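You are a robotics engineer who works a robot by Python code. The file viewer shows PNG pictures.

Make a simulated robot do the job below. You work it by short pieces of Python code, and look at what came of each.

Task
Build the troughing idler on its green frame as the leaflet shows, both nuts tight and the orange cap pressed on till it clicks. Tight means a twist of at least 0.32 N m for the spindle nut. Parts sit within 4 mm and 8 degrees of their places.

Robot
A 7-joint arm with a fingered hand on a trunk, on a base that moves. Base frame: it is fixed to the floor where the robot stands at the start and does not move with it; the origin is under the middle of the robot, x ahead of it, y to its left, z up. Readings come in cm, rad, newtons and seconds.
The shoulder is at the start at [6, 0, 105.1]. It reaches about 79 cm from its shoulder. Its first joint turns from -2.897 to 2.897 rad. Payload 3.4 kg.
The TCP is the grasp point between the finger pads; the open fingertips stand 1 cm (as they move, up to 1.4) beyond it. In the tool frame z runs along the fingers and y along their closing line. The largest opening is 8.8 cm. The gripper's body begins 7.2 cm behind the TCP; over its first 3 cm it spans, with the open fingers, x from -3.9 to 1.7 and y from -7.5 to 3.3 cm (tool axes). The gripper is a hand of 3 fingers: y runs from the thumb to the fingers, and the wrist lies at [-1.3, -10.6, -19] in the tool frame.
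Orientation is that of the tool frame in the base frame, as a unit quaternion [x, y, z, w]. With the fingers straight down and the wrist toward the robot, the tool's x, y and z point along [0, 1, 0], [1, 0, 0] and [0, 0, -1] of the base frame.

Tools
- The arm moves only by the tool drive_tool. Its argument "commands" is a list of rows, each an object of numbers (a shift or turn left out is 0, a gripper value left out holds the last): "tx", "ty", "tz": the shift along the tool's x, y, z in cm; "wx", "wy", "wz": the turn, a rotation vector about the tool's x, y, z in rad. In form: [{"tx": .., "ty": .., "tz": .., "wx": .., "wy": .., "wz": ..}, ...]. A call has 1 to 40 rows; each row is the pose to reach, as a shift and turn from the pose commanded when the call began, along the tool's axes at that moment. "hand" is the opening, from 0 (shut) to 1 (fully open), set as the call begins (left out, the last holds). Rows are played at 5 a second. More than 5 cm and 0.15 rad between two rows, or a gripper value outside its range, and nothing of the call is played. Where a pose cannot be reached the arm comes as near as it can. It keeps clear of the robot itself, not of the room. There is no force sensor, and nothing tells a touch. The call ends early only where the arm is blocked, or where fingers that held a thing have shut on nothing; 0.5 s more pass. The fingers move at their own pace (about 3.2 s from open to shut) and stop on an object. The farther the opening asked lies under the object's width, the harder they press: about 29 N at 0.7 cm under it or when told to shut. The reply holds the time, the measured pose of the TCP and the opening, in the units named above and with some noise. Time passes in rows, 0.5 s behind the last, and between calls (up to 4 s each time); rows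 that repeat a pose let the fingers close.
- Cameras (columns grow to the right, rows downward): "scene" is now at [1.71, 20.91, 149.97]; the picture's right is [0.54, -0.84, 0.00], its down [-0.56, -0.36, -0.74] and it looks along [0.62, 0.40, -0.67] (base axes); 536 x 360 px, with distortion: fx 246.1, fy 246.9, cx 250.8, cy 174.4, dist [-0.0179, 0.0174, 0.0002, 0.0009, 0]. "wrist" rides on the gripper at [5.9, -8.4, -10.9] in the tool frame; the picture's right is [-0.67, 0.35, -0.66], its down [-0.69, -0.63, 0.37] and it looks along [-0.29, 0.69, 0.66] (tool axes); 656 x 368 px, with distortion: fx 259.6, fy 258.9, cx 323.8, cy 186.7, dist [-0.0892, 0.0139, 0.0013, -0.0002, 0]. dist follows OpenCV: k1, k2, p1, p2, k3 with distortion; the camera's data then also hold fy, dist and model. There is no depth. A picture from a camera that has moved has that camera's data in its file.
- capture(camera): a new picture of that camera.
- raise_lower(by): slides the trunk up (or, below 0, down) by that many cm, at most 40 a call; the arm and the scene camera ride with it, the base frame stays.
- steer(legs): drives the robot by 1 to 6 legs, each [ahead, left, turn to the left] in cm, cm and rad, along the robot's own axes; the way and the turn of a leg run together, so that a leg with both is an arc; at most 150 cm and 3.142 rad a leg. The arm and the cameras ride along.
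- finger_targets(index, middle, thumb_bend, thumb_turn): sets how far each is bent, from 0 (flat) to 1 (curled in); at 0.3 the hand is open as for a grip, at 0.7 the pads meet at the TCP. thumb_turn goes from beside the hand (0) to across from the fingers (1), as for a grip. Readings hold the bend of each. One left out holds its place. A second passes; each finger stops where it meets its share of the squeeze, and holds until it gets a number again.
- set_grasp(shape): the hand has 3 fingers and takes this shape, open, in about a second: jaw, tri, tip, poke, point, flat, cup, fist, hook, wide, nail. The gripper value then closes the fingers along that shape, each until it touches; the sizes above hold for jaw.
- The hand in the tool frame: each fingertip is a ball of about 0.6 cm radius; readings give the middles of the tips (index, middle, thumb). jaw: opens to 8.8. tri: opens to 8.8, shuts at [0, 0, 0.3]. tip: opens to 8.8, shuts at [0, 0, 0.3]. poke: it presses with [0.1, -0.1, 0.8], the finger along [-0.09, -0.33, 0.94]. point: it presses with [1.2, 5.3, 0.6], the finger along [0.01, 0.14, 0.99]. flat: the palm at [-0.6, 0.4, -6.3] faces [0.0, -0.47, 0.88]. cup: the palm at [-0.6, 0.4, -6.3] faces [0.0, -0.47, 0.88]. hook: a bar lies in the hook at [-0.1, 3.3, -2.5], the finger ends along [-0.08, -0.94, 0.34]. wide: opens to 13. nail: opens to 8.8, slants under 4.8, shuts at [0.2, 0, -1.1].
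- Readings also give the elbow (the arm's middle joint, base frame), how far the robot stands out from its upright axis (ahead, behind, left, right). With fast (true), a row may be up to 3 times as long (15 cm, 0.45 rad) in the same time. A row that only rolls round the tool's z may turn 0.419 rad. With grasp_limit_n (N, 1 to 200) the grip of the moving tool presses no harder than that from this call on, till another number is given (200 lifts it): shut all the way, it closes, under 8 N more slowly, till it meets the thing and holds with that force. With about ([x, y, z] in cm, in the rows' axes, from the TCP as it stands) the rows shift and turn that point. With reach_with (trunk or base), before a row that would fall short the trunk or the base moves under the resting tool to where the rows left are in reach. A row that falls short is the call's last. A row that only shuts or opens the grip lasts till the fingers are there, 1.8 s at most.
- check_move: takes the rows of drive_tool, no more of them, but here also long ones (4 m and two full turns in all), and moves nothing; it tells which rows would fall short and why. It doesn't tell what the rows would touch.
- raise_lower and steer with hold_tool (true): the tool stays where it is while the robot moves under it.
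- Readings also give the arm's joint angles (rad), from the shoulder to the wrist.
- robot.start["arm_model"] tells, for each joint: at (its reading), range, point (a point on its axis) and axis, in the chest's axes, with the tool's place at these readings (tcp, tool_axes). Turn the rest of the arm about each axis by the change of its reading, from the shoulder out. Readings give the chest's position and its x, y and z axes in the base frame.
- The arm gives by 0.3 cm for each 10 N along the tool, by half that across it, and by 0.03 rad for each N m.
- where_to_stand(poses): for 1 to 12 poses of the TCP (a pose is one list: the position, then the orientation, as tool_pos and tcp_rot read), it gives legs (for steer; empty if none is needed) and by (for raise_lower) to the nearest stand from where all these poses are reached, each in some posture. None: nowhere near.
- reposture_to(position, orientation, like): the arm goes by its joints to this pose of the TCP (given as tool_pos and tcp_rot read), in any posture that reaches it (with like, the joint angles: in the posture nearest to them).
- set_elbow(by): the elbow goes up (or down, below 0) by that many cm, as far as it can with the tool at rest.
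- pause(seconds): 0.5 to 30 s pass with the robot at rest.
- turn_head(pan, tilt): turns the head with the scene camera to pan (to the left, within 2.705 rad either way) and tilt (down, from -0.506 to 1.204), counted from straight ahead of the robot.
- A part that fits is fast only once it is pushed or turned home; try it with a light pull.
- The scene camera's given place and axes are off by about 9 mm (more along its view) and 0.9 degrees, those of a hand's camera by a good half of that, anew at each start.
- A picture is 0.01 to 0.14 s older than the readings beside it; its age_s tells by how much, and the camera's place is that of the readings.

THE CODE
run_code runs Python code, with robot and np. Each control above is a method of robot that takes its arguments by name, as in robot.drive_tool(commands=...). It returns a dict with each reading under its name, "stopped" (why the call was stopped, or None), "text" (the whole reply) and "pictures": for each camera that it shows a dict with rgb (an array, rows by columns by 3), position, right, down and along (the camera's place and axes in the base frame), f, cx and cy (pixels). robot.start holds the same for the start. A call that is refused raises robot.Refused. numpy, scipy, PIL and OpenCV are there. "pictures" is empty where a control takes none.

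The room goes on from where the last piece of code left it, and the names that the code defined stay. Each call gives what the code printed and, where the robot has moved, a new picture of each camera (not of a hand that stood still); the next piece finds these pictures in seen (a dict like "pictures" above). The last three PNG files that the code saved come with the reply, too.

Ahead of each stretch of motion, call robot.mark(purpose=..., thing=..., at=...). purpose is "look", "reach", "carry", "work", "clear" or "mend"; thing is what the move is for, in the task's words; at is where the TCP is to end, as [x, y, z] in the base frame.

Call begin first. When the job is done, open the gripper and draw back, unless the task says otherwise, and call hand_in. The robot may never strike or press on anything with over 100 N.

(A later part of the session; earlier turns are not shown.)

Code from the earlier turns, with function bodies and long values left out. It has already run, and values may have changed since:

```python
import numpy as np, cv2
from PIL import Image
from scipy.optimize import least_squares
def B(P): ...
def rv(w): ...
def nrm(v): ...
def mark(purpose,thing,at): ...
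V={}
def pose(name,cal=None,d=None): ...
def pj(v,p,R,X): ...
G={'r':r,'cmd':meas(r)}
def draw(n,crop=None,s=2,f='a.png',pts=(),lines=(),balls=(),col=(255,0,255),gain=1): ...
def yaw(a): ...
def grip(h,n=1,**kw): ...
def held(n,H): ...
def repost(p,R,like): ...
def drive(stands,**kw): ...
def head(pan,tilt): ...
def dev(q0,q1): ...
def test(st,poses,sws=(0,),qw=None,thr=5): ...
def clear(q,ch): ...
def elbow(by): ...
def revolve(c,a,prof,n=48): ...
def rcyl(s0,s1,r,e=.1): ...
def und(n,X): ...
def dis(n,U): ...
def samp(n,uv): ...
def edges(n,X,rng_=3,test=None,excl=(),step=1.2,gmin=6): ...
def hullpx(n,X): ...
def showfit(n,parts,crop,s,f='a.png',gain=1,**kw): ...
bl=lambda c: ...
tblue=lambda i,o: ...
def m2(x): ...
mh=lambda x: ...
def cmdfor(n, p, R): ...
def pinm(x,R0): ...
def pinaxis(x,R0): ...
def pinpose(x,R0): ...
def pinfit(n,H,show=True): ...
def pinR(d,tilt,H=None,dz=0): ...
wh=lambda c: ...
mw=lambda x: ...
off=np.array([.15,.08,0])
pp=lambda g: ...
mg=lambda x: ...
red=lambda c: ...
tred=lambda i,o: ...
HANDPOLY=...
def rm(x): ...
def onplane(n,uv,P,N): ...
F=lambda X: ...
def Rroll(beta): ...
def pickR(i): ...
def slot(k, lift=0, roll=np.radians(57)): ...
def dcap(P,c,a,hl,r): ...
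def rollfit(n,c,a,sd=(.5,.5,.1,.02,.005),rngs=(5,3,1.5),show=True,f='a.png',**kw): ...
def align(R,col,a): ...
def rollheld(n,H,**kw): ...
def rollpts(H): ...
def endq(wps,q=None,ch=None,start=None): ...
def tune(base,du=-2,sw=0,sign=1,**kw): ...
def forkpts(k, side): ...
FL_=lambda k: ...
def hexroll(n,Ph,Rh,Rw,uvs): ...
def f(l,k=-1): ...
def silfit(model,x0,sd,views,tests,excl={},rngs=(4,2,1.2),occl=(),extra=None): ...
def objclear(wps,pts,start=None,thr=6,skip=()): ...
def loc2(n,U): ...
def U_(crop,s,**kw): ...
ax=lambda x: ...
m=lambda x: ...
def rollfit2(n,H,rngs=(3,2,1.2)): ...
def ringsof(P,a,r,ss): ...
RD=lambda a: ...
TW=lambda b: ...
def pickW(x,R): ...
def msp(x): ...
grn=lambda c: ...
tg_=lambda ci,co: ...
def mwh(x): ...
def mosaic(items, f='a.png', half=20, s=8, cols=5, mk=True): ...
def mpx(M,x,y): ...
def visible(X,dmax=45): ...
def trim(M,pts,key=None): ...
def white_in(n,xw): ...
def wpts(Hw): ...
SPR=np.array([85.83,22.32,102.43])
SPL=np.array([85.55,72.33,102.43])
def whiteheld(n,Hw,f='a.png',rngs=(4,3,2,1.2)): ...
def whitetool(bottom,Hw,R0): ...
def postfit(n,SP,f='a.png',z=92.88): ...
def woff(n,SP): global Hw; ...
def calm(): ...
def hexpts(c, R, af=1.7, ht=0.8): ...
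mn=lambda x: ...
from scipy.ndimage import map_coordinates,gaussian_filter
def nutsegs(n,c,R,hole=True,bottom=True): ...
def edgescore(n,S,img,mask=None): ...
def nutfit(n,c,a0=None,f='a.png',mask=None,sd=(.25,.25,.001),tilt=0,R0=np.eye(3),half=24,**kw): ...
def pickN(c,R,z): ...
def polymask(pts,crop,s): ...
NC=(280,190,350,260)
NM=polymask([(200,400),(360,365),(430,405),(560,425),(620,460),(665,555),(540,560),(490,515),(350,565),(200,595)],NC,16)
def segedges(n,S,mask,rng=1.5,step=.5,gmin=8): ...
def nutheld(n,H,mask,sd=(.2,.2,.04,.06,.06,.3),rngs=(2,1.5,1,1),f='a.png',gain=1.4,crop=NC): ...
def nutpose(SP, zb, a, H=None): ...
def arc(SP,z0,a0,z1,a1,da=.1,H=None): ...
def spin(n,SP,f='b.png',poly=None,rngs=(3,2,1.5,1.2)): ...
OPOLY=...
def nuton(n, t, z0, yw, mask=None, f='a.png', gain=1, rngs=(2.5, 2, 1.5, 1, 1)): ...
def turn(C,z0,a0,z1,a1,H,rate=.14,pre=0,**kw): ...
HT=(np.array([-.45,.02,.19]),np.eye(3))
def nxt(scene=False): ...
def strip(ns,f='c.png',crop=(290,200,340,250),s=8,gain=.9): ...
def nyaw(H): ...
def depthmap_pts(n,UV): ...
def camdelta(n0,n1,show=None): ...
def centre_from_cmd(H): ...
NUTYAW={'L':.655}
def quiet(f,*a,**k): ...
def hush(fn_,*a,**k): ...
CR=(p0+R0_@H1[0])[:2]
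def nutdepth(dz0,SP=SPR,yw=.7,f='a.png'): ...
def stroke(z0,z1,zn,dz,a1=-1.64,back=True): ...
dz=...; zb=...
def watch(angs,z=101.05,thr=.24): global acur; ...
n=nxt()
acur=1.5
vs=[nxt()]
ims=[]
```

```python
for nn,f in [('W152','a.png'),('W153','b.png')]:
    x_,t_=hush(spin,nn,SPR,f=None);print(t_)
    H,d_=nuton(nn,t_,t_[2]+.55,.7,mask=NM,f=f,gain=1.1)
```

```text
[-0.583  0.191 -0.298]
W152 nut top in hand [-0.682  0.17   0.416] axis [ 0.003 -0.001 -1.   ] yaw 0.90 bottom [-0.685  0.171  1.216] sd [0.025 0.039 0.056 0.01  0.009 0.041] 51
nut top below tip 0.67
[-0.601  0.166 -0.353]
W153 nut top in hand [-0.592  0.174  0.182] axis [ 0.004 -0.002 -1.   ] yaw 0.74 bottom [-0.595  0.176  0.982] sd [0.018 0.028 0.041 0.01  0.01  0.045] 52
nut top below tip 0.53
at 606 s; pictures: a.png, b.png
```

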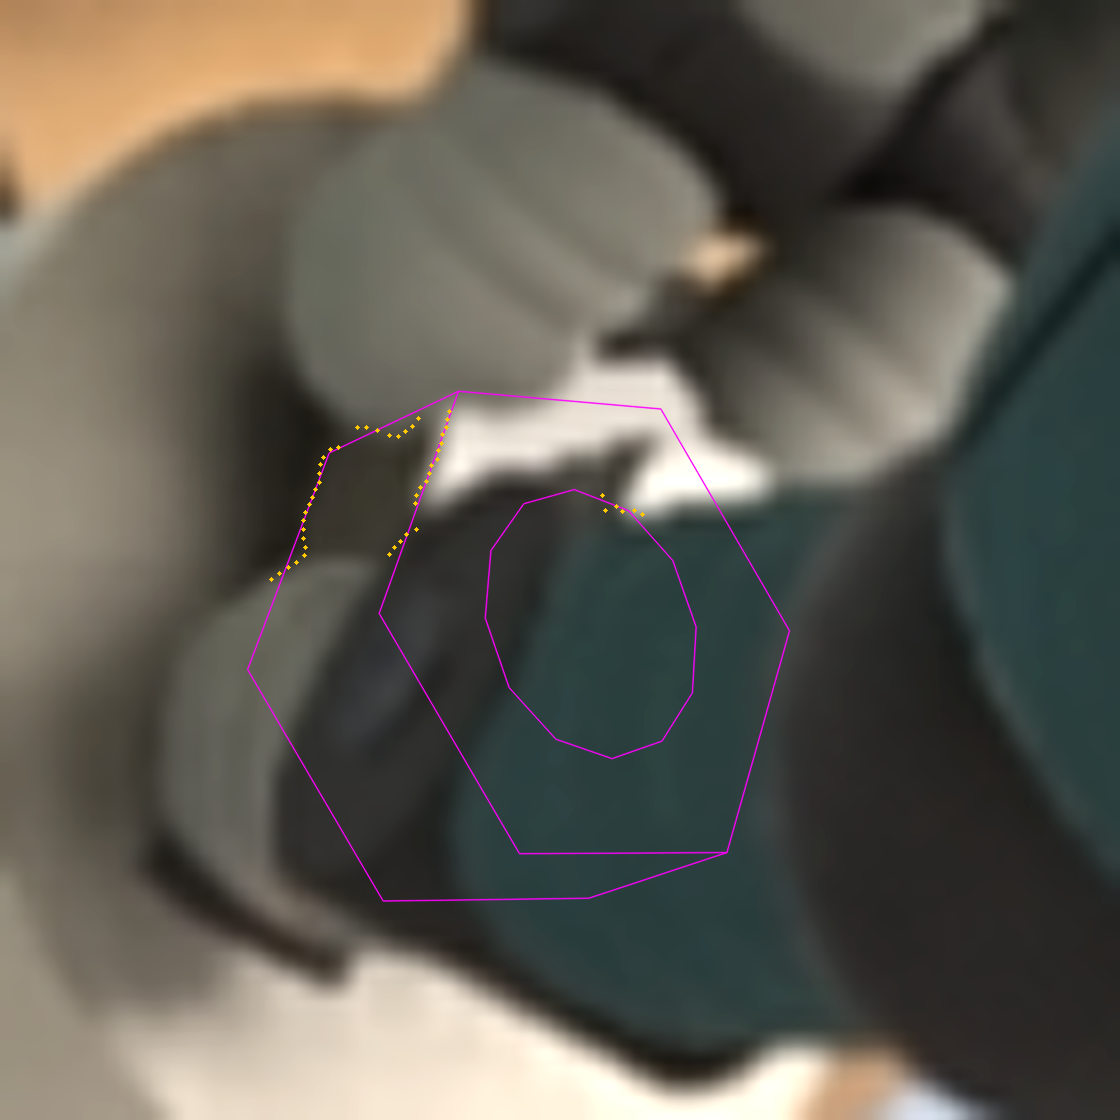

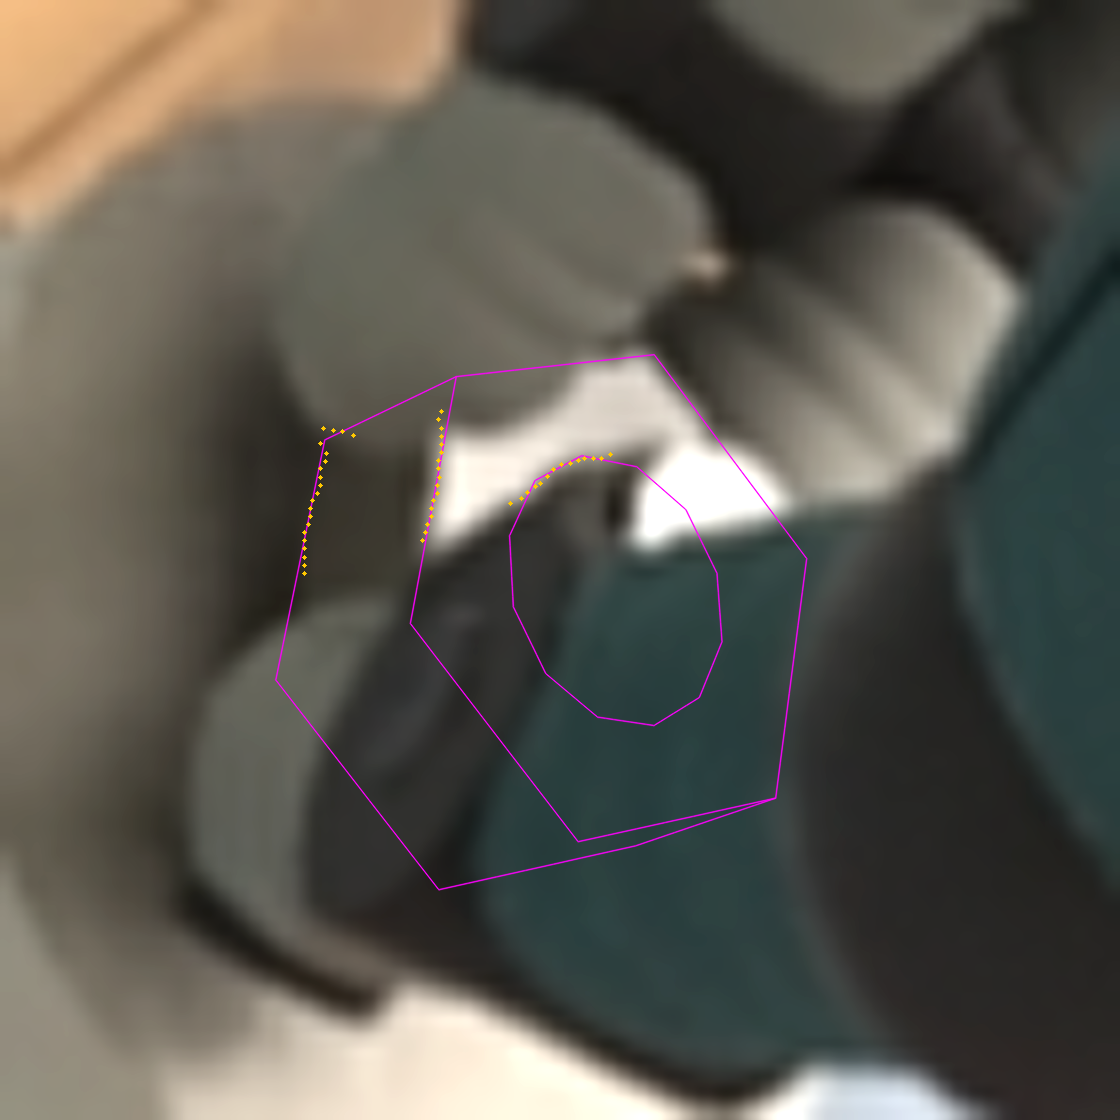

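```python
watch([-1.48]);nn=nxt()
x_,t_=hush(spin,nn,SPR,f=None);print(t_)
H,d_=nuton(nn,t_,t_[2]+.55,.62,mask=NM,f='a.png',gain=1.1)
```

```text
a -1.48 True [[-0.01, -0.25, 0.02], [0.22, 0.1, 0.03], [-0.34, 0.03, 0.11]] 0.46
[-0.592  0.166 -0.375]
W154 nut top in hand [-0.58   0.177  0.148] axis [ 0.003 -0.001 -1.   ] yaw 0.58 bottom [-0.582  0.178  0.948] sd [0.019 0.029 0.043 0.01  0.01  0.048] 48
nut top below tip 0.52
at 607 s; pictures: scene, wrist, a.png
```

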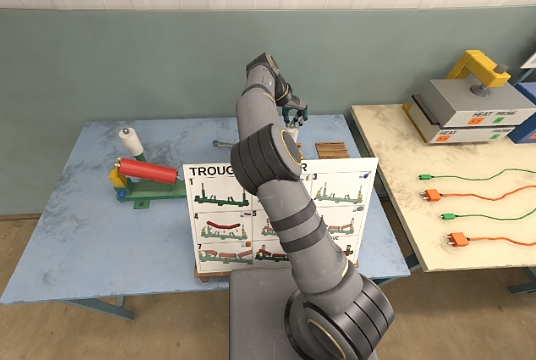

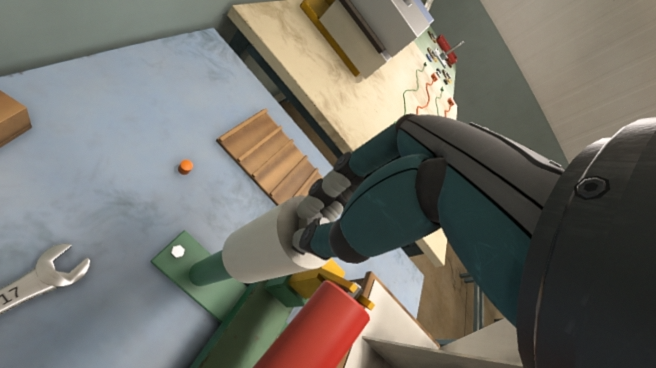

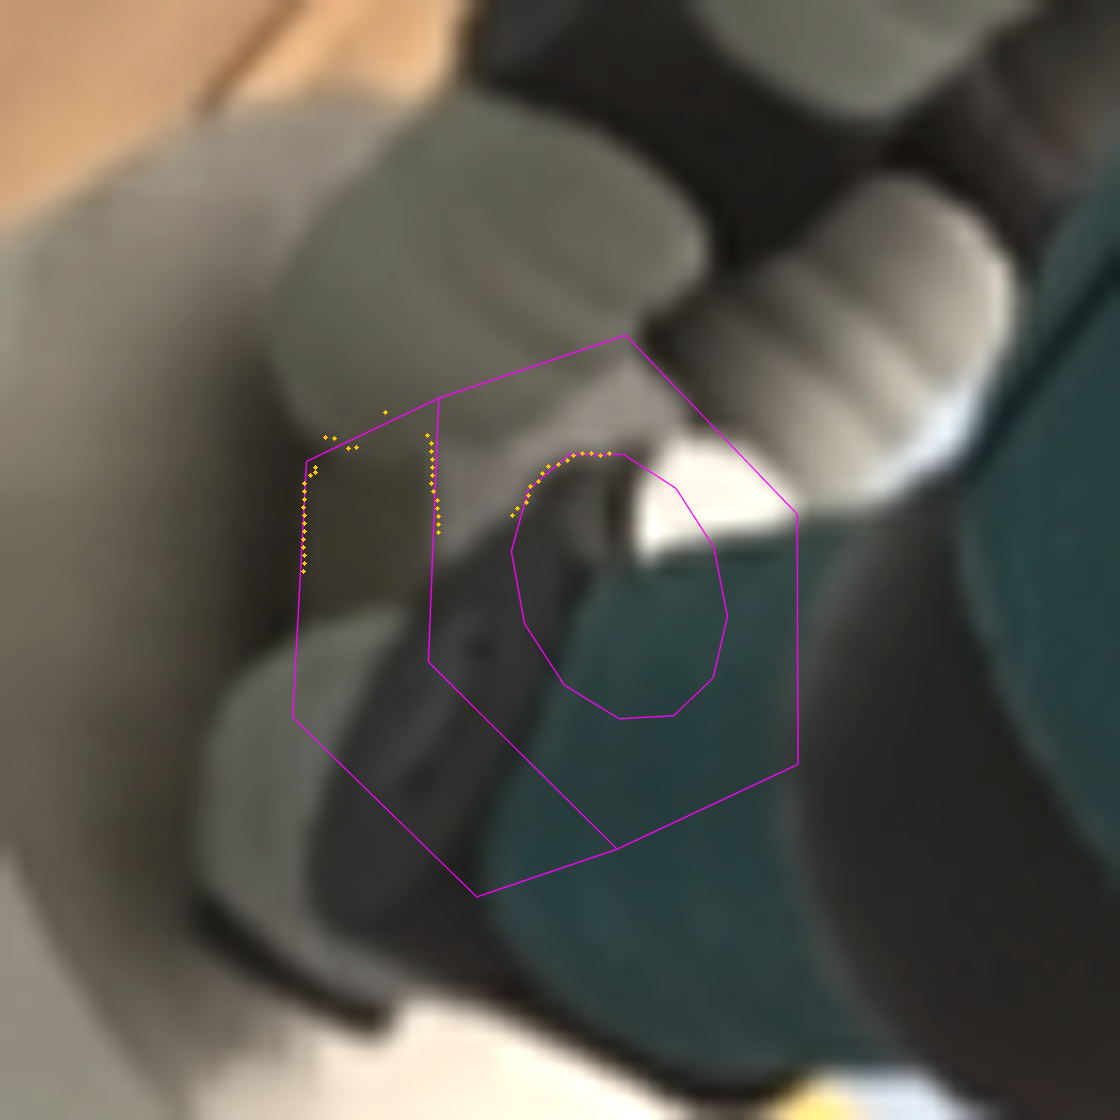

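```python
mark('clear','second nut',[85,27,112])
grip(.33);n,t,H,dz=nutdepth(.53,yw=.58)
NUTYAW['R']=(-1.48-nyaw(H))%(np.pi/3);print(NUTYAW)
```

```text
t 608.6 stop None p [ 86.18  22.48 102.09] err [0.   0.01 0.05] [0.    0.002 0.004] open 2.87 q [-0.68  0.92 -0.88  1.17  0.02  1.25  1.52] chest [ 28.3  23.9 111.5]
W155 tip [-0.358  0.08  -0.352] dz 0.57 nyaw 0.55
{'L': 0.655, 'R': 0.0612012065270382}
at 609 s; pictures: scene, wrist, a.png
```

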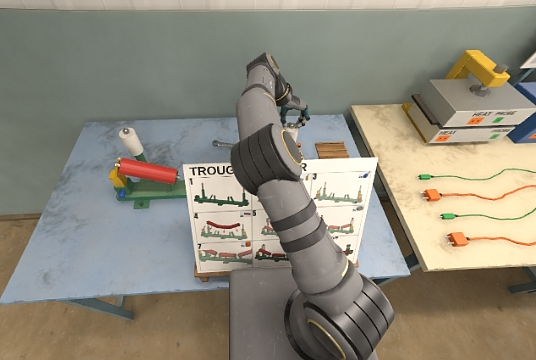

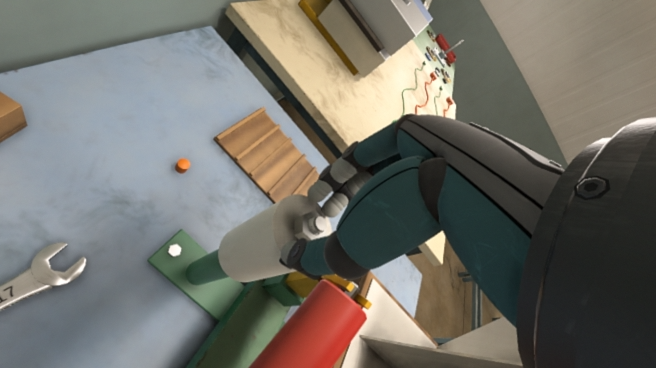

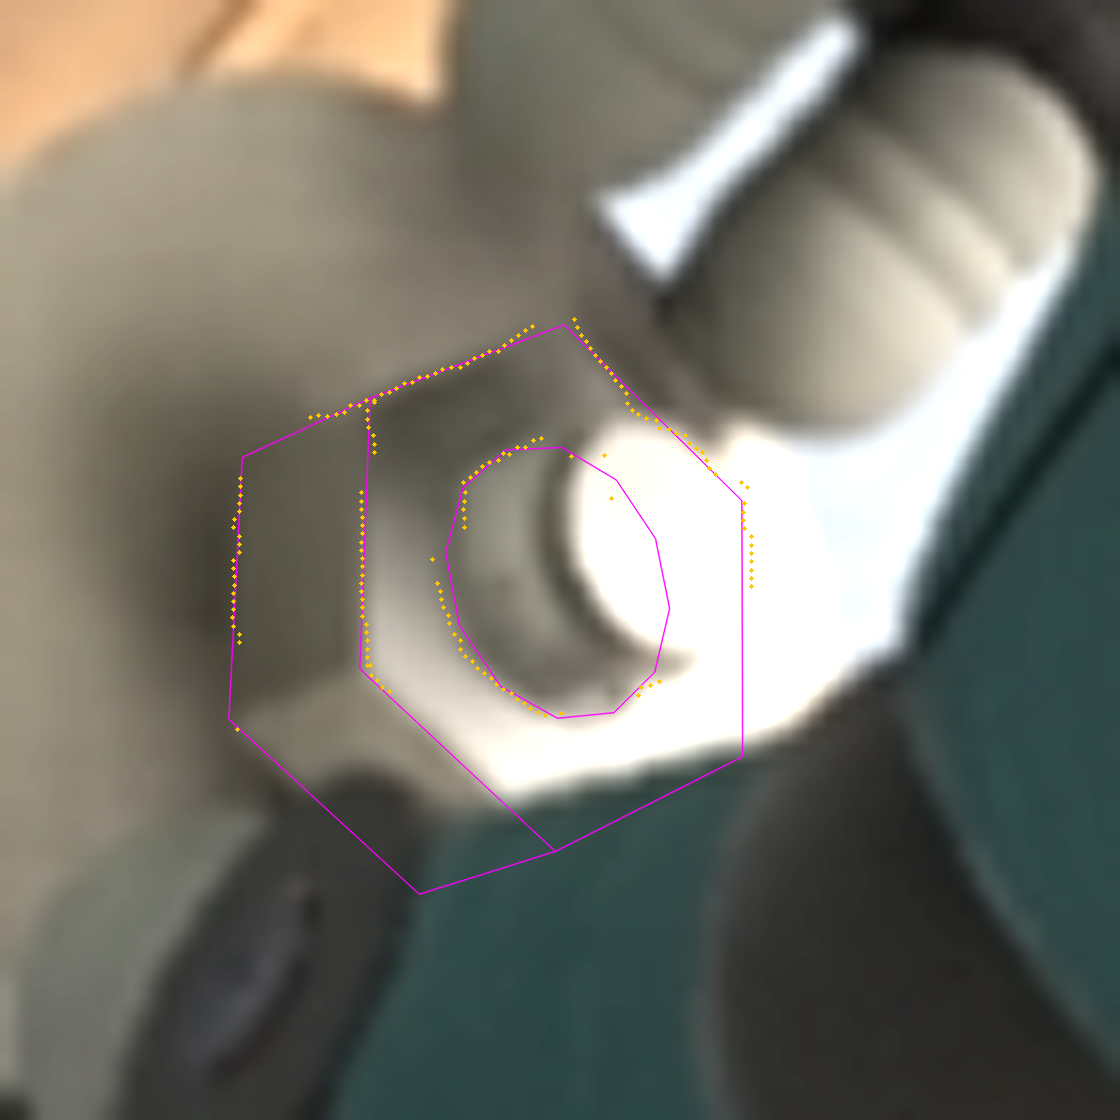

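```python
cR,RnR=held('W155',H);print('R nut',cR,np.arctan2(RnR[1,0],RnR[0,0])%(np.pi/3))
x_,t_=hush(spin,'W117',SPL,f=None,poly=OPOLY);print(x_)
cL,RnL,aL=nutfit('W117',x_+[0,0,.98],None,f='b.png',sd=(.1,.1,.05),hole=False,half=20)
vs=visible([96.5,37,80.5],36);print(vs)
def rect(n,z,v0,v1,u0,u1,s):
    # top view: rows = v descending, cols = u descending
    vv=v1-(np.arange(int((v1-v0)*s))+.5)/s;uu=u1-(np.arange(int((u1-u0)*s))+.5)/s
    X=np.stack(np.broadcast_arrays(vv[:,None],uu[None,:],z),-1).reshape(-1,3);U=pj(V[n],*pose(n),X).reshape(len(vv),len(uu),2).astype(np.float32)
    return cv2.remap(V[n]['rgb'],U[...,0],U[...,1],cv2.INTER_CUBIC)
for nn in vs:
    p,R=pose(nn);d=np.array([96.5,37,80.5])-p;print(nn,np.round(d,1),round(np.linalg.norm(d),1),end=' | ')
```

```text
R nut [ 85.788  22.409 102.02 ] 0.5885191412776544
[ 85.528  72.308 101.329]
W117 top [ 85.577  72.319 102.308] yaw 1.165 (mod 0.118) axis [ 0. -0.  1.] score 6.76
['W151']
W151 [ 13.6   4.7 -32.4] 35.5 |
at 609 s; pictures: b.png
```

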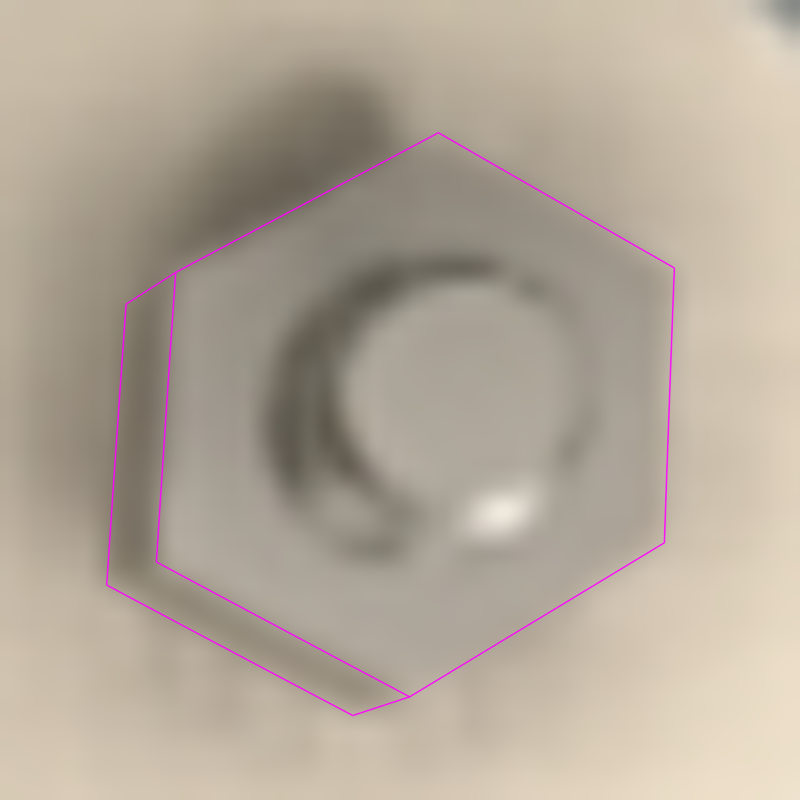

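```python
VERT={'L':.648,'R':.063}
for nm,X in [('jaw',[96,29.5,80.5]),('mid',[96.5,37,80.5]),('ring',[97.5,46,80.5])]:
    L=[]
    for nn in visible(X,45):
        p,R=pose(nn);d=np.array(X)-p;L.append((round(float(np.linalg.norm(d)),1),nn,np.round(d).tolist()))
    print(nm,sorted(L)[:16])
ims=[]
for nn in ['W125','W149','W150','W151','W152']:
    im=rect(nn,80.6,93.5,100,26,49,40).copy();cv2.putText(im,nn,(3,16),0,.6,(255,255,0),1);ims.append(im)
Image.fromarray(np.vstack(ims)).save('a.png')
```

```text
jaw [(12.8, 'W92', [-5.0, -3.0, -11.0]), (12.9, 'W93', [-5.0, -3.0, -11.0]), (13.7, 'W91', [-5.0, -3.0, -12.0]), (16.5, 'W90', [-4.0, -3.0, -16.0]), (16.8, 'W94', [-5.0, -4.0, -16.0]), (31.6, 'W47', [18.0, -9.0, -25.0]), (32.6, 'W141', [4.0, -1.0, -32.0]), (32.6, 'W143', [4.0, -1.0, -32.0]), (32.6, 'W144', [4.0, -1.0, -32.0]), (32.8, 'W139', [4.0, -1.0, -33.0]), (32.9, 'W135', [4.0, -1.0, -33.0]), (32.9, 'W137', [4.0, -1.0, -33.0]), (33.0, 'W154', [5.0, -2.0, -32.0]), (33.0, 'W155', [6.0, -2.0, -32.0]), (33.1, 'W131', [4.0, -1.0, -33.0]), (33.1, 'W133', [4.0, -1.0, -33.0])]
mid [(35.5, 'W151', [14.0, 5.0, -32.0]), (36.5, 'W77', [19.0, 10.0, -30.0]), (37.0, 'W150', [17.0, 6.0, -32.0]), (38.8, 'W149', [19.0, 9.0, -32.0]), (39.4, 'W49', [19.0, -3.0, -34.0]), (40.4, 'W148', [21.0, 12.0, -32.0]), (41.8, 'W147', [21.0, 16.0, -32.0]), (42.2, 'W12', [27.0, 24.0, -21.0]), (42.8, 'W76', [19.0, 10.0, -37.0]), (42.9, 'W145', [17.0, 23.0, -32.0]), (43.1, 'W136', [17.0, 23.0, -33.0]), (43.1, 'W142', [17.0, 23.0, -33.0]), (43.2, 'W140', [17.0, 23.0, -32.0]), (43.2, 'W146', [17.0, 23.0, -32.0]), (43.3, 'W134', [17.0, 23.0, -33.0]), (43.3, 'W138', [17.0, 23.0, -33.0])]
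ring [(29.4, 'W57', [18.0, -6.0, -22.0]), (30.4, 'W56', [19.0, -6.0, -23.0]), (33.1, 'W55', [18.0, -6.0, -27.0]), (40.0, 'W150', [18.0, 15.0, -32.0]), (40.3, 'W77', [20.0, 19.0, -30.0]), (42.2, 'W149', [20.0, 18.0, -32.0]), (44.5, 'W148', [22.0, 21.0, -32.0]), (44.9, 'W107', [3.0, -31.0, -32.0]), (44.9, 'W108', [3.0, -31.0, -32.0]), (44.9, 'W110', [3.0, -31.0, -32.0]), (44.9, 'W111', [3.0, -31.0, -32.0])]
at 609 s; pictures: a.png
```

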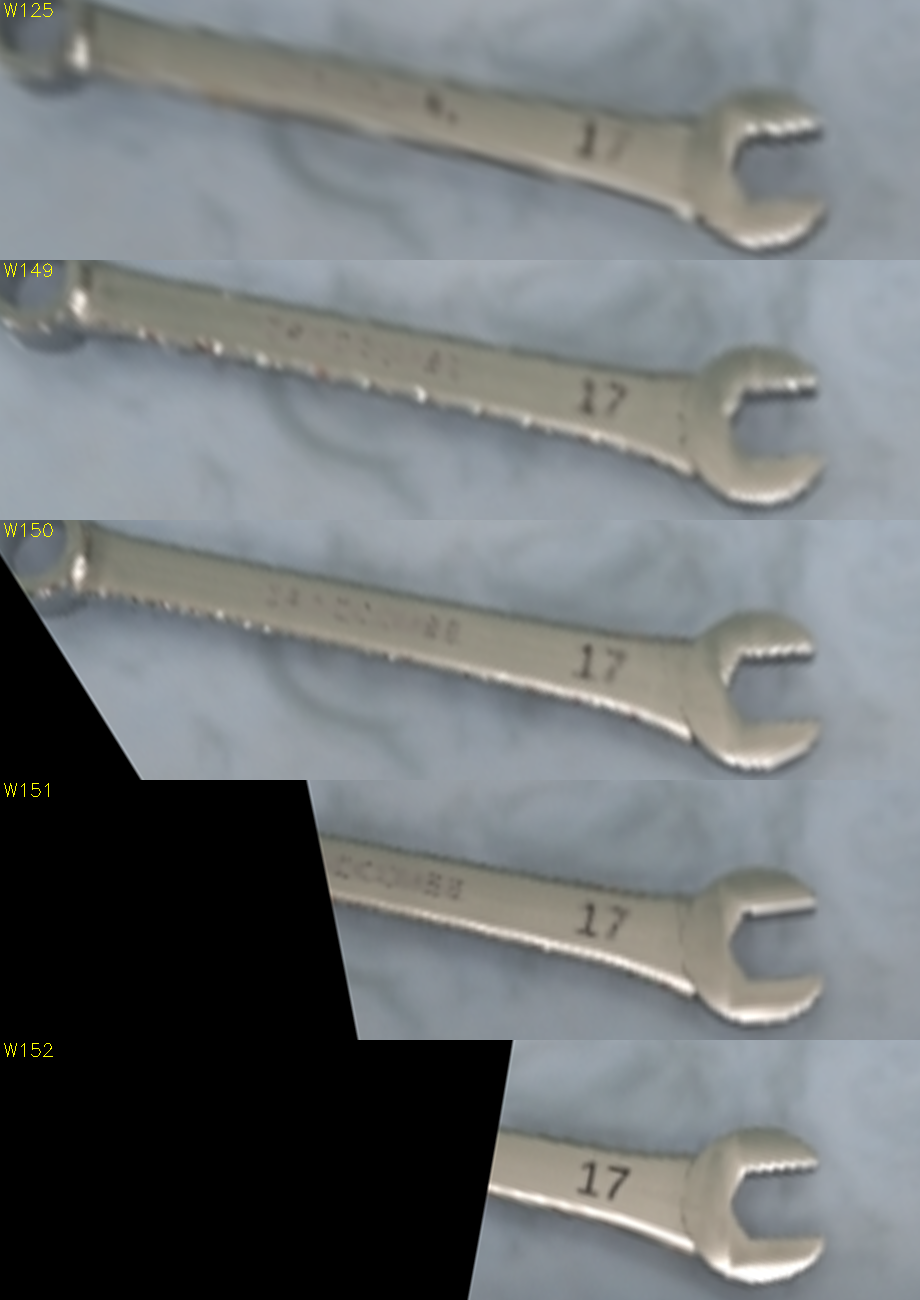

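```python
def grid(im,v1,u1,s,step=1):
    im=im.copy()
    for v in np.arange(np.ceil(v1-im.shape[0]/s),v1,step):
        for u in np.arange(np.ceil(u1-im.shape[1]/s),u1,step):
            cv2.circle(im,(int(round((u1-u)*s-.5)),int(round((v1-v)*s-.5))),1,(255,0,255),-1)
    return im
ims=[]
for nn in ['W90','W94','W92','W151','W155','W130']:
    im=grid(rect(nn,80.7,93,99,27.5,33.5,66),99,33.5,66);cv2.putText(im,nn,(3,16),0,.6,(255,255,0),1);ims.append(im)
Image.fromarray(np.vstack([np.hstack(ims[:3]),np.hstack(ims[3:])])).save('a.png')
M=mosaic([(nn,[99.1,47.8,80.6]) for nn in ['W57','W56','W55','W149','W77','W107','W125','W148']],'b.png',half=17,s=9,cols=4,mk=False)
draw('W94',None,2,'c.png')
```

```text
at 609 s; pictures: a.png, b.png, c.png
```

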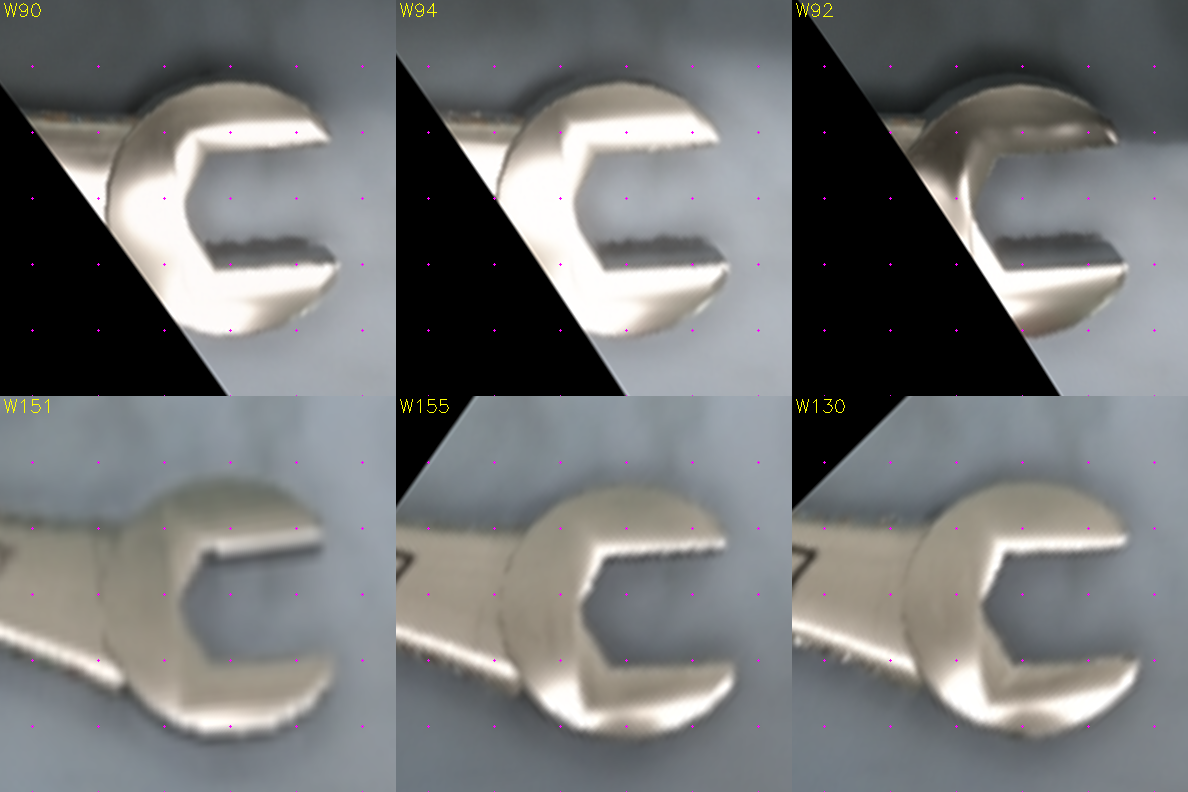

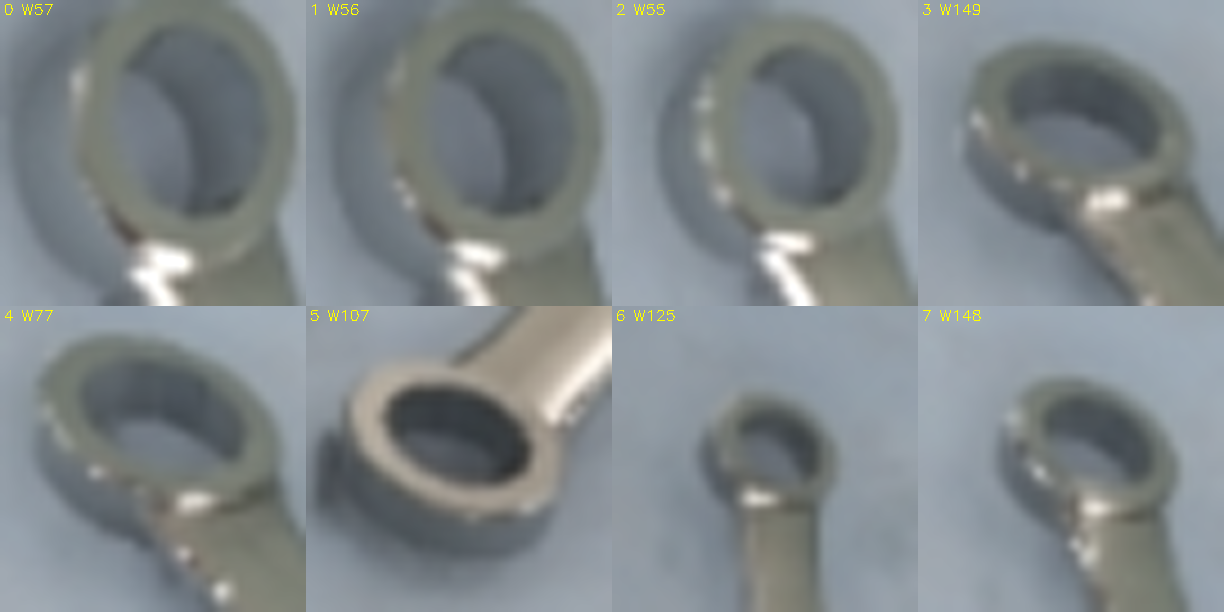

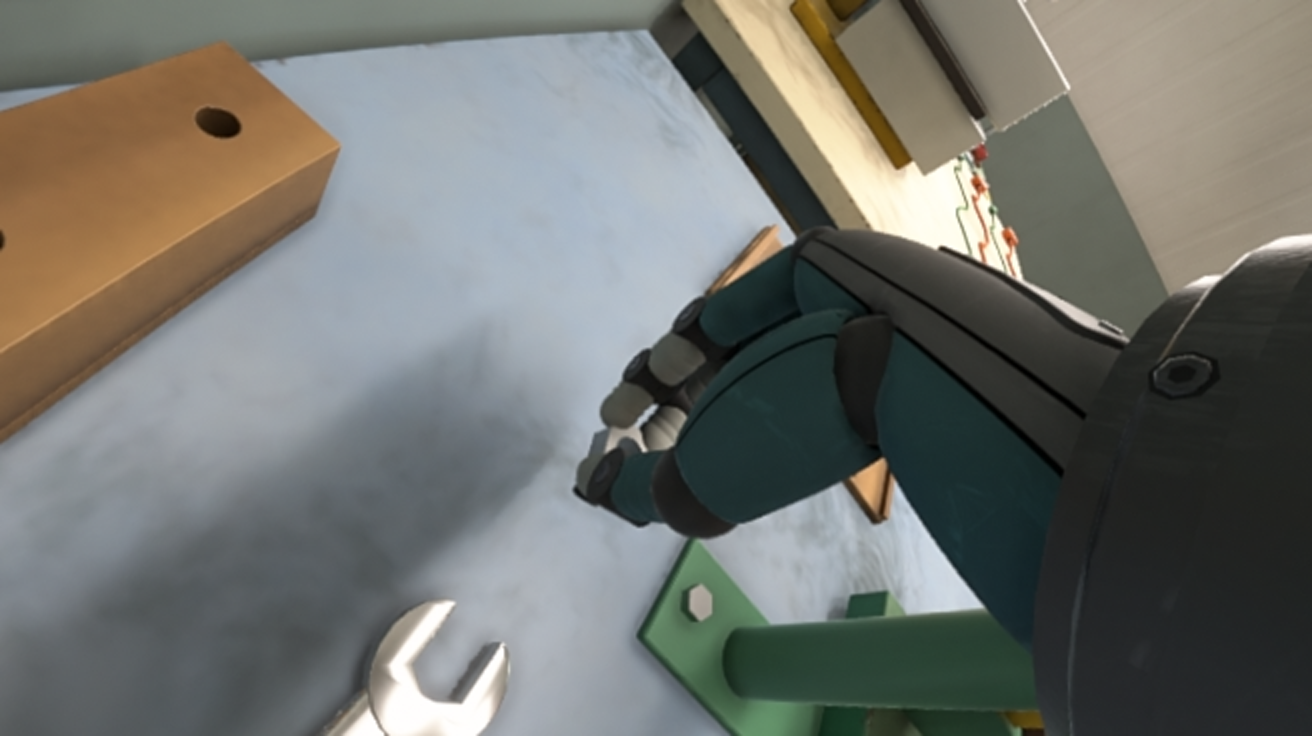

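```python
def gray(im): return cv2.cvtColor(im,cv2.COLOR_RGB2GRAY).astype(np.float32)
def hp(g,s1=1.5,s2=12): return gaussian_filter(g,s1)-gaussian_filter(g,s2)
def ncshift(a,b,m,r=14):
    best=np.zeros((2*r+1,2*r+1));ys,xs=np.nonzero(m);av=a[ys,xs]-a[ys,xs].mean()
    for i in range(-r,r+1):
        for j in range(-r,r+1):
            bv=b[np.clip(ys+i,0,b.shape[0]-1),np.clip(xs+j,0,b.shape[1]-1)];bv=bv-bv.mean();best[i+r,j+r]=av@bv/np.sqrt((av@av)*(bv@bv)+1e-9)
    i,j=np.unravel_index(best[1:-1,1:-1].argmax(),(2*r-1,2*r-1));i+=1;j+=1
    sub=lambda l,c,h_:.5*(l-h_)/(l-2*c+h_)
    return np.array([i-r+sub(*best[i-1:i+2,j]),j-r+sub(*best[i,j-1:j+2])]),best[i,j]
S_=20;BX=(90,105,24,52)
vv=BX[1]-(np.arange(15*S_)+.5)/S_;uu=BX[3]-(np.arange(28*S_)+.5)/S_;VV,UU=np.meshgrid(vv,uu,indexing='ij')
ax_=nrm(np.array([99.2-95.85,48-29.8]));sx=(VV-95.85)*ax_[0]+(UU-29.8)*ax_[1];sy=-(VV-95.85)*ax_[1]+(UU-29.8)*ax_[0]
def parallax(n0,n1,x0,x1,hw=.45,z=80.65):
    out=[]
    for zz,m in[(80.05,(np.abs(sy)>2.4)&(np.abs(sy)<4.5)&(sx>x0-3)&(sx<x1+3)),(z,(np.abs(sy)<hw)&(sx>x0)&(sx<x1))]:
        A=[rect(n,zz,*BX,S_) for n in(n0,n1)];ok=cv2.erode(((A[0].sum(2)>0)&(A[1].sum(2)>0)).astype(np.uint8),np.ones((25,25),np.uint8))>0
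        s2=12 if zz<80.1 else 3
        out.append(ncshift(hp(gray(A[0]),1,s2),hp(gray(A[1]),1,s2),m&ok,8))
    X=np.r_[np.array([95.85,29.8])+ax_*(x0+x1)/2,z];sl=[(X-pose(n)[0])[:2]/(pose(n)[0][2]-z) for n in(n0,n1)];ds=sl[1]-sl[0]
    d=-(out[1][0]-out[0][0])/S_;print(n0,n1,'table',np.round(out[0][0]/S_,2),'%.2f'%out[0][1],'obj',np.round(out[1][0]/S_,2),'%.2f'%out[1][1],'ds',np.round(ds,2),'height %.2f'%(z-80.05+d@ds/(ds@ds)))
for a_,b_ in [('W153','W149'),('W153','W148'),('W152','W147'),('W153','W77'),('W152','W77'),('W153','W150')]: parallax(a_,b_,3.6,5.1)
draw('W57',None,2,'a.png');draw('W47',None,2,'b.png')
```

```text
W153 W149 table [ 0.05 -0.24] 0.60 obj [-0.08 -0.26] 0.88 ds [0.38 0.12] height 0.92
W153 W148 table [ 0.04 -0.15] 0.57 obj [-0.09 -0.18] 0.67 ds [0.42 0.22] height 0.87
W152 W147 table [0.23 0.12] 0.65 obj [0.18 0.11] 0.74 ds [0.34 0.36] height 0.69
W153 W77 table [-0.01 -0.33] 0.57 obj [-0.12 -0.36] 0.91 ds [0.42 0.15] height 0.85
W152 W77 table [-0.04 -0.11] 0.67 obj [-0.09 -0.12] 0.91 ds [0.32 0.18] height 0.74
W153 W150 table [ 0.2  -0.29] 0.60 obj [ 0.08 -0.31] 0.90 ds [0.31 0.03] height 1.00
at 609 s; pictures: a.png, b.png
```

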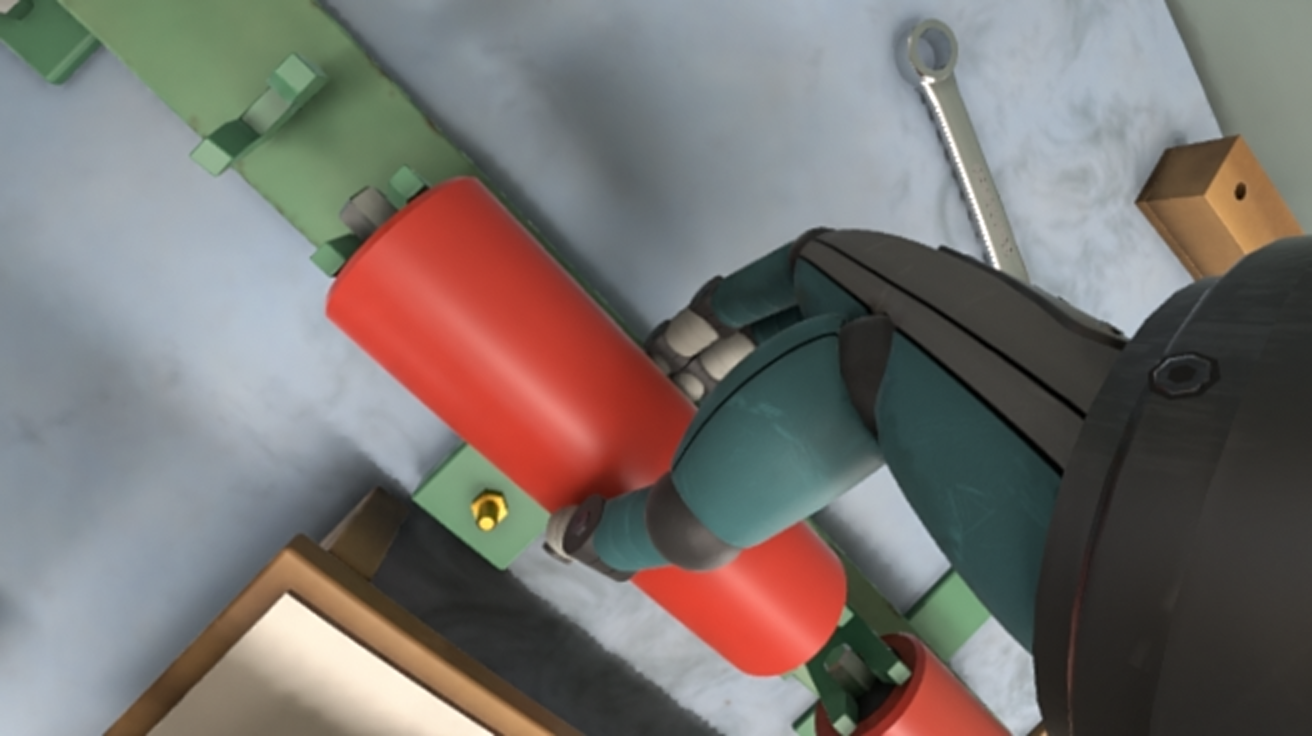

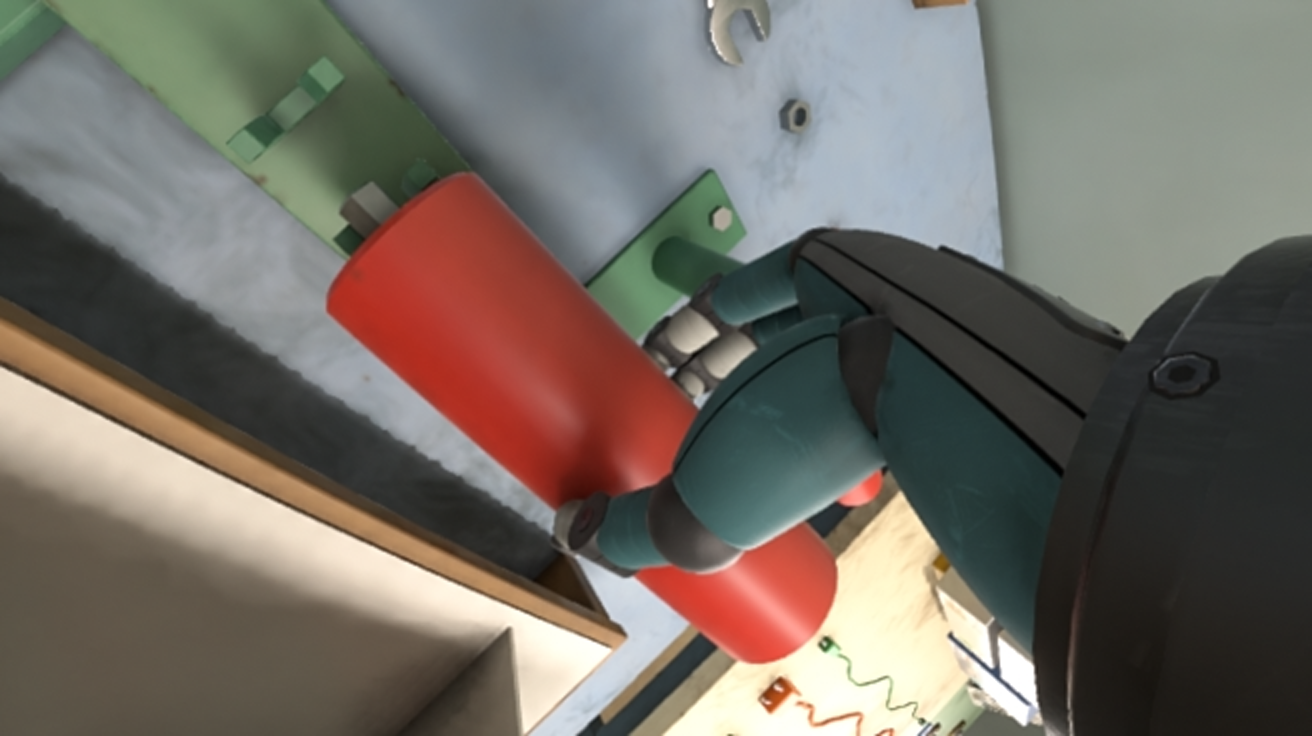

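```python
SPD=dict(w=1.78,al=.262,Rh=1.9,hc=.33,tip=1.27,th=.72,L=18.45,Ro=1.35,Ri=.95,tr=1.05,ts=.5,w0=.76,w1=.72,ap=1.0)
def spoutl(D=None):
    D=D or SPD;A=yaw(D['al'])[:2,:2];hw=D['w']/2
    # head in slot coordinates (x into the throat), counter-clockwise outlines
    t0=np.pi-np.arcsin((hw+.12)/D['Rh']);t=np.linspace(.75,t0,9);arc_=np.c_[D['hc']+D['Rh']*np.cos(t),D['Rh']*np.sin(t)]
    half=np.vstack([arc_,[-D['tip'],hw],[D['ap']-hw*np.tan(np.pi/6),hw]])
    head=np.vstack([half,[D['ap'],0],(half*[1,-1])[::-1]])@A.T
    t=np.linspace(-2.5,2.5,15);ring=np.c_[D['L']+D['Ro']*np.cos(t),D['Ro']*np.sin(t)]
    t=np.linspace(np.pi,-np.pi,13);hole=np.c_[D['L']+D['Ri']*np.cos(t),D['Ri']*np.sin(t)]
    xs=np.linspace(6,16.5,8);ws=np.interp(xs,[6,16.5],[D['w0'],D['w1']])
    return [(head,D['th']),(ring,D['tr']),(hole,D['tr']),(np.c_[xs,-ws],D['ts']),(np.c_[xs,ws][::-1],D['ts'])]
def spsegs(cam,D=None,sel=None):
    S=[];fl=[]
    for k,(P,th_) in enumerate(spoutl(D)):
        for a,b in zip(P,P[1:]):
            nrm_=np.array([b[1]-a[1],a[0]-b[0]]);nrm_/=np.linalg.norm(nrm_);d=cam-np.r_[(a+b)/2,0]
            S.append([np.r_[a,th_/2],np.r_[b,th_/2]]);fl.append(True)
            S.append([np.r_[a,-th_/2],np.r_[b,-th_/2]]);fl.append(k!=2 and nrm_@d[:2]/d[2]>.25)
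    fl=np.array(fl) if sel is None else sel
    return np.array(S)[fl],fl
def spW(n,P,R,D=None): return spsegs(R.T@(pose(n)[0]-P),D)[0]@R.T+P
FM=np.ones((368,656));cv2.fillPoly(FM,[np.int32(HANDPOLY)],0);FM[:3]=FM[-3:]=0;FM[:,:3]=0
PS=np.array([95.85,29.75,80.42]);RS=yaw(np.arctan2(ax_[1],ax_[0]))@rv([0,-.009,0])
vws=['W90','W94','W149','W150','W151','W152','W155','W57','W55','W77','W107']
keys=['w','al','Rh','hc','tip','th','L','Ro','Ri','tr','ts','w0','w1','ap']
x=np.zeros(3+len(keys)+2*len(vws));sdv=np.r_[.2,.2,.03,[.1,.03,.1,.1,.1,.1,.3,.1,.1,.15,.1,.1,.1,.1],np.full(2*len(vws),.12)]
def unp(x): return PS+[x[0],x[1],0],yaw(x[2])@RS,{k:SPD[k]+x[3+i] for i,k in enumerate(keys)},np.c_[x[3+len(keys):].reshape(-1,2),np.zeros(len(vws))]
for rg in (3,2,1.5,1.2):
    P_,R_,D_,off=unp(x);E=[]
    for i,nn in enumerate(vws):
        cam=R_.T@(pose(nn)[0]-P_);Sl,fl=spsegs(cam,D_);e=segedges(nn,Sl@R_.T+P_+off[i],FM,rg,1.,10);E.append((cam,fl,np.array([k for k,q in e]),np.array([q for k,q in e])))
    def res(x):
        P_,R_,D_,off=unp(x);out=[]
        for i,nn in enumerate(vws):
            cam,fl,K,Q=E[i];W_=spsegs(cam,D_,fl)[0]@R_.T+P_+off[i];A=pj(V[nn],*pose(nn),W_[K,0]);B_=pj(V[nn],*pose(nn),W_[K,1]);d=B_-A;d/=np.linalg.norm(d,axis=1)[:,None]
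            out.append(((Q-A)[:,0]*d[:,1]-(Q-A)[:,1]*d[:,0])/.7)
        return np.r_[np.concatenate(out),x/sdv]
    x=least_squares(res,x,loss='soft_l1',x_scale=sdv,max_nfev=8).x
P_,R_,D_,off=unp(x);print(P_,np.arctan2(R_[1,0],R_[0,0]),{k:round(v,3) for k,v in D_.items()},np.round(off[:,:2],2).tolist())
def spdraw(nn,P_,R_,D_,f,part=None,s=None,gain=1,extra=()):
    W_=spW(nn,P_,R_,D_);U=pj(V[nn],*pose(nn),W_.reshape(-1,3) if part is None else P_+R_@np.array(part,float));m=8 if part is None else 45
    x0,y0=np.maximum(U.min(0)-m,0).astype(int);x1,y1=np.minimum(U.max(0)+m,[656,368]).astype(int);s=s or int(1100/max(x1-x0,y1-y0))
    draw(nn,(x0,y0,x1,y1),s,f,lines=list(W_)+list(extra),gain=gain)
for nn,f in [('W149','a.png'),('W57','b.png')]: spdraw(nn,P_+off[vws.index(nn)],R_,D_,f)
spdraw('W90',P_+off[0],R_,D_,'c.png',part=[0,0,0])
```

```text
Traceback (most recent call last):
  File "code204", line 31, in <module>
    cam=R_.T@(pose(nn)[0]-P_);Sl,fl=spsegs(cam,D_);e=segedges(nn,Sl@R_.T+P_+off[i],FM,rg,1.,10);E.append((cam,fl,np.array([k for k,q in e]),np.array([q for k,q in e])))
                                                     ~~~~~~~~^^^^^^^^^^^^^^^^^^^^^^^^^^^^^^^^^^
  File "code153", line 9, in segedges
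    for t in(np.arange(m)+.5)/m:
             ~~~~~~~~~^^^
ValueError: Maximum allowed size exceeded
at 609 s; pictures: none, as the robot has not moved
```

```python
def spvis(nn,P,R,D=None):
    cp,cR=pose(nn);cam=R.T@(cp-P);_,fl=spsegs(cam,D);A=spsegs(cam,D,np.ones(len(fl),bool))[0]@R.T+P;Q=(A-cp)@cR
    ok=((Q[...,2]>2)&(np.hypot(Q[...,0],Q[...,1])<1.8*Q[...,2])).all(1);return cam,fl&ok
def spW(n,P,R,D=None): cam,fl=spvis(n,P,R,D);return spsegs(cam,D,fl)[0]@R.T+P
x=np.zeros(3+len(keys)+2*len(vws))
for rg in (3,2,1.5,1.2):
    P_,R_,D_,off=unp(x);E=[]
    for i,nn in enumerate(vws):
        cam,fl=spvis(nn,P_,R_,D_);Sl=spsegs(cam,D_,fl)[0];e=segedges(nn,Sl@R_.T+P_+off[i],FM,rg,1.,10);E.append((cam,fl,np.array([k for k,q in e]),np.array([q for k,q in e])))
    def res(x):
        P_,R_,D_,off=unp(x);out=[];Sall=spsegs(E[0][0],D_,np.ones(len(E[0][1]),bool))[0]@R_.T+P_
        for i,nn in enumerate(vws):
            cam,fl,K,Q=E[i];W_=Sall[fl]+off[i];A=pj(V[nn],*pose(nn),W_[K,0]);B_=pj(V[nn],*pose(nn),W_[K,1]);d=B_-A;d/=np.linalg.norm(d,axis=1)[:,None]
            out.append(((Q-A)[:,0]*d[:,1]-(Q-A)[:,1]*d[:,0])/.7)
        return np.r_[np.concatenate(out),x/sdv]
    x=least_squares(res,x,loss='soft_l1',x_scale=sdv,max_nfev=8).x
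P_,R_,D_,off=unp(x);print(P_,np.arctan2(R_[1,0],R_[0,0]),{k:round(float(v),3) for k,v in D_.items()},np.round(off[:,:2],2).tolist())
def spdraw(nn,P_,R_,D_,f,part=None,s=None,gain=1,extra=(),m=45):
    W_=spW(nn,P_,R_,D_);U=pj(V[nn],*pose(nn),W_.reshape(-1,3) if part is None else P_+R_@np.array(part,float));m=8 if part is None else m
    x0,y0=np.maximum(U.min(0)-m,0).astype(int);x1,y1=np.minimum(U.max(0)+m,[656,368]).astype(int);s=s or int(1100/max(x1-x0,y1-y0))
    draw(nn,(x0,y0,x1,y1),s,f,lines=list(W_)+list(extra),gain=gain)
for nn,f in [('W149','a.png'),('W57','b.png')]: spdraw(nn,P_+off[vws.index(nn)],R_,D_,f)
spdraw('W90',P_+off[0],R_,D_,'c.png',part=[0,0,0])
```

```text
[95.863 30.455 80.42 ] 1.3769908771316195 {'w': 1.855, 'al': 0.242, 'Rh': 1.942, 'hc': -0.467, 'tip': 1.847, 'th': 0.006, 'L': 17.803, 'Ro': 1.411, 'Ri': 0.974, 'tr': 0.958, 'ts': 0.04, 'w0': 0.859, 'w1': 0.771, 'ap': 0.347} [[-0.12, -0.02], [-0.15, 0.08], [0.09, 0.07], [-0.04, 0.1], [0.03, 0.04], [0.03, -0.01], [-0.11, -0.03], [-0.04, -0.05], [0.07, -0.09], [0.14, 0.17], [0.07, -0.15]]
at 609 s; pictures: a.png, b.png, c.png
```

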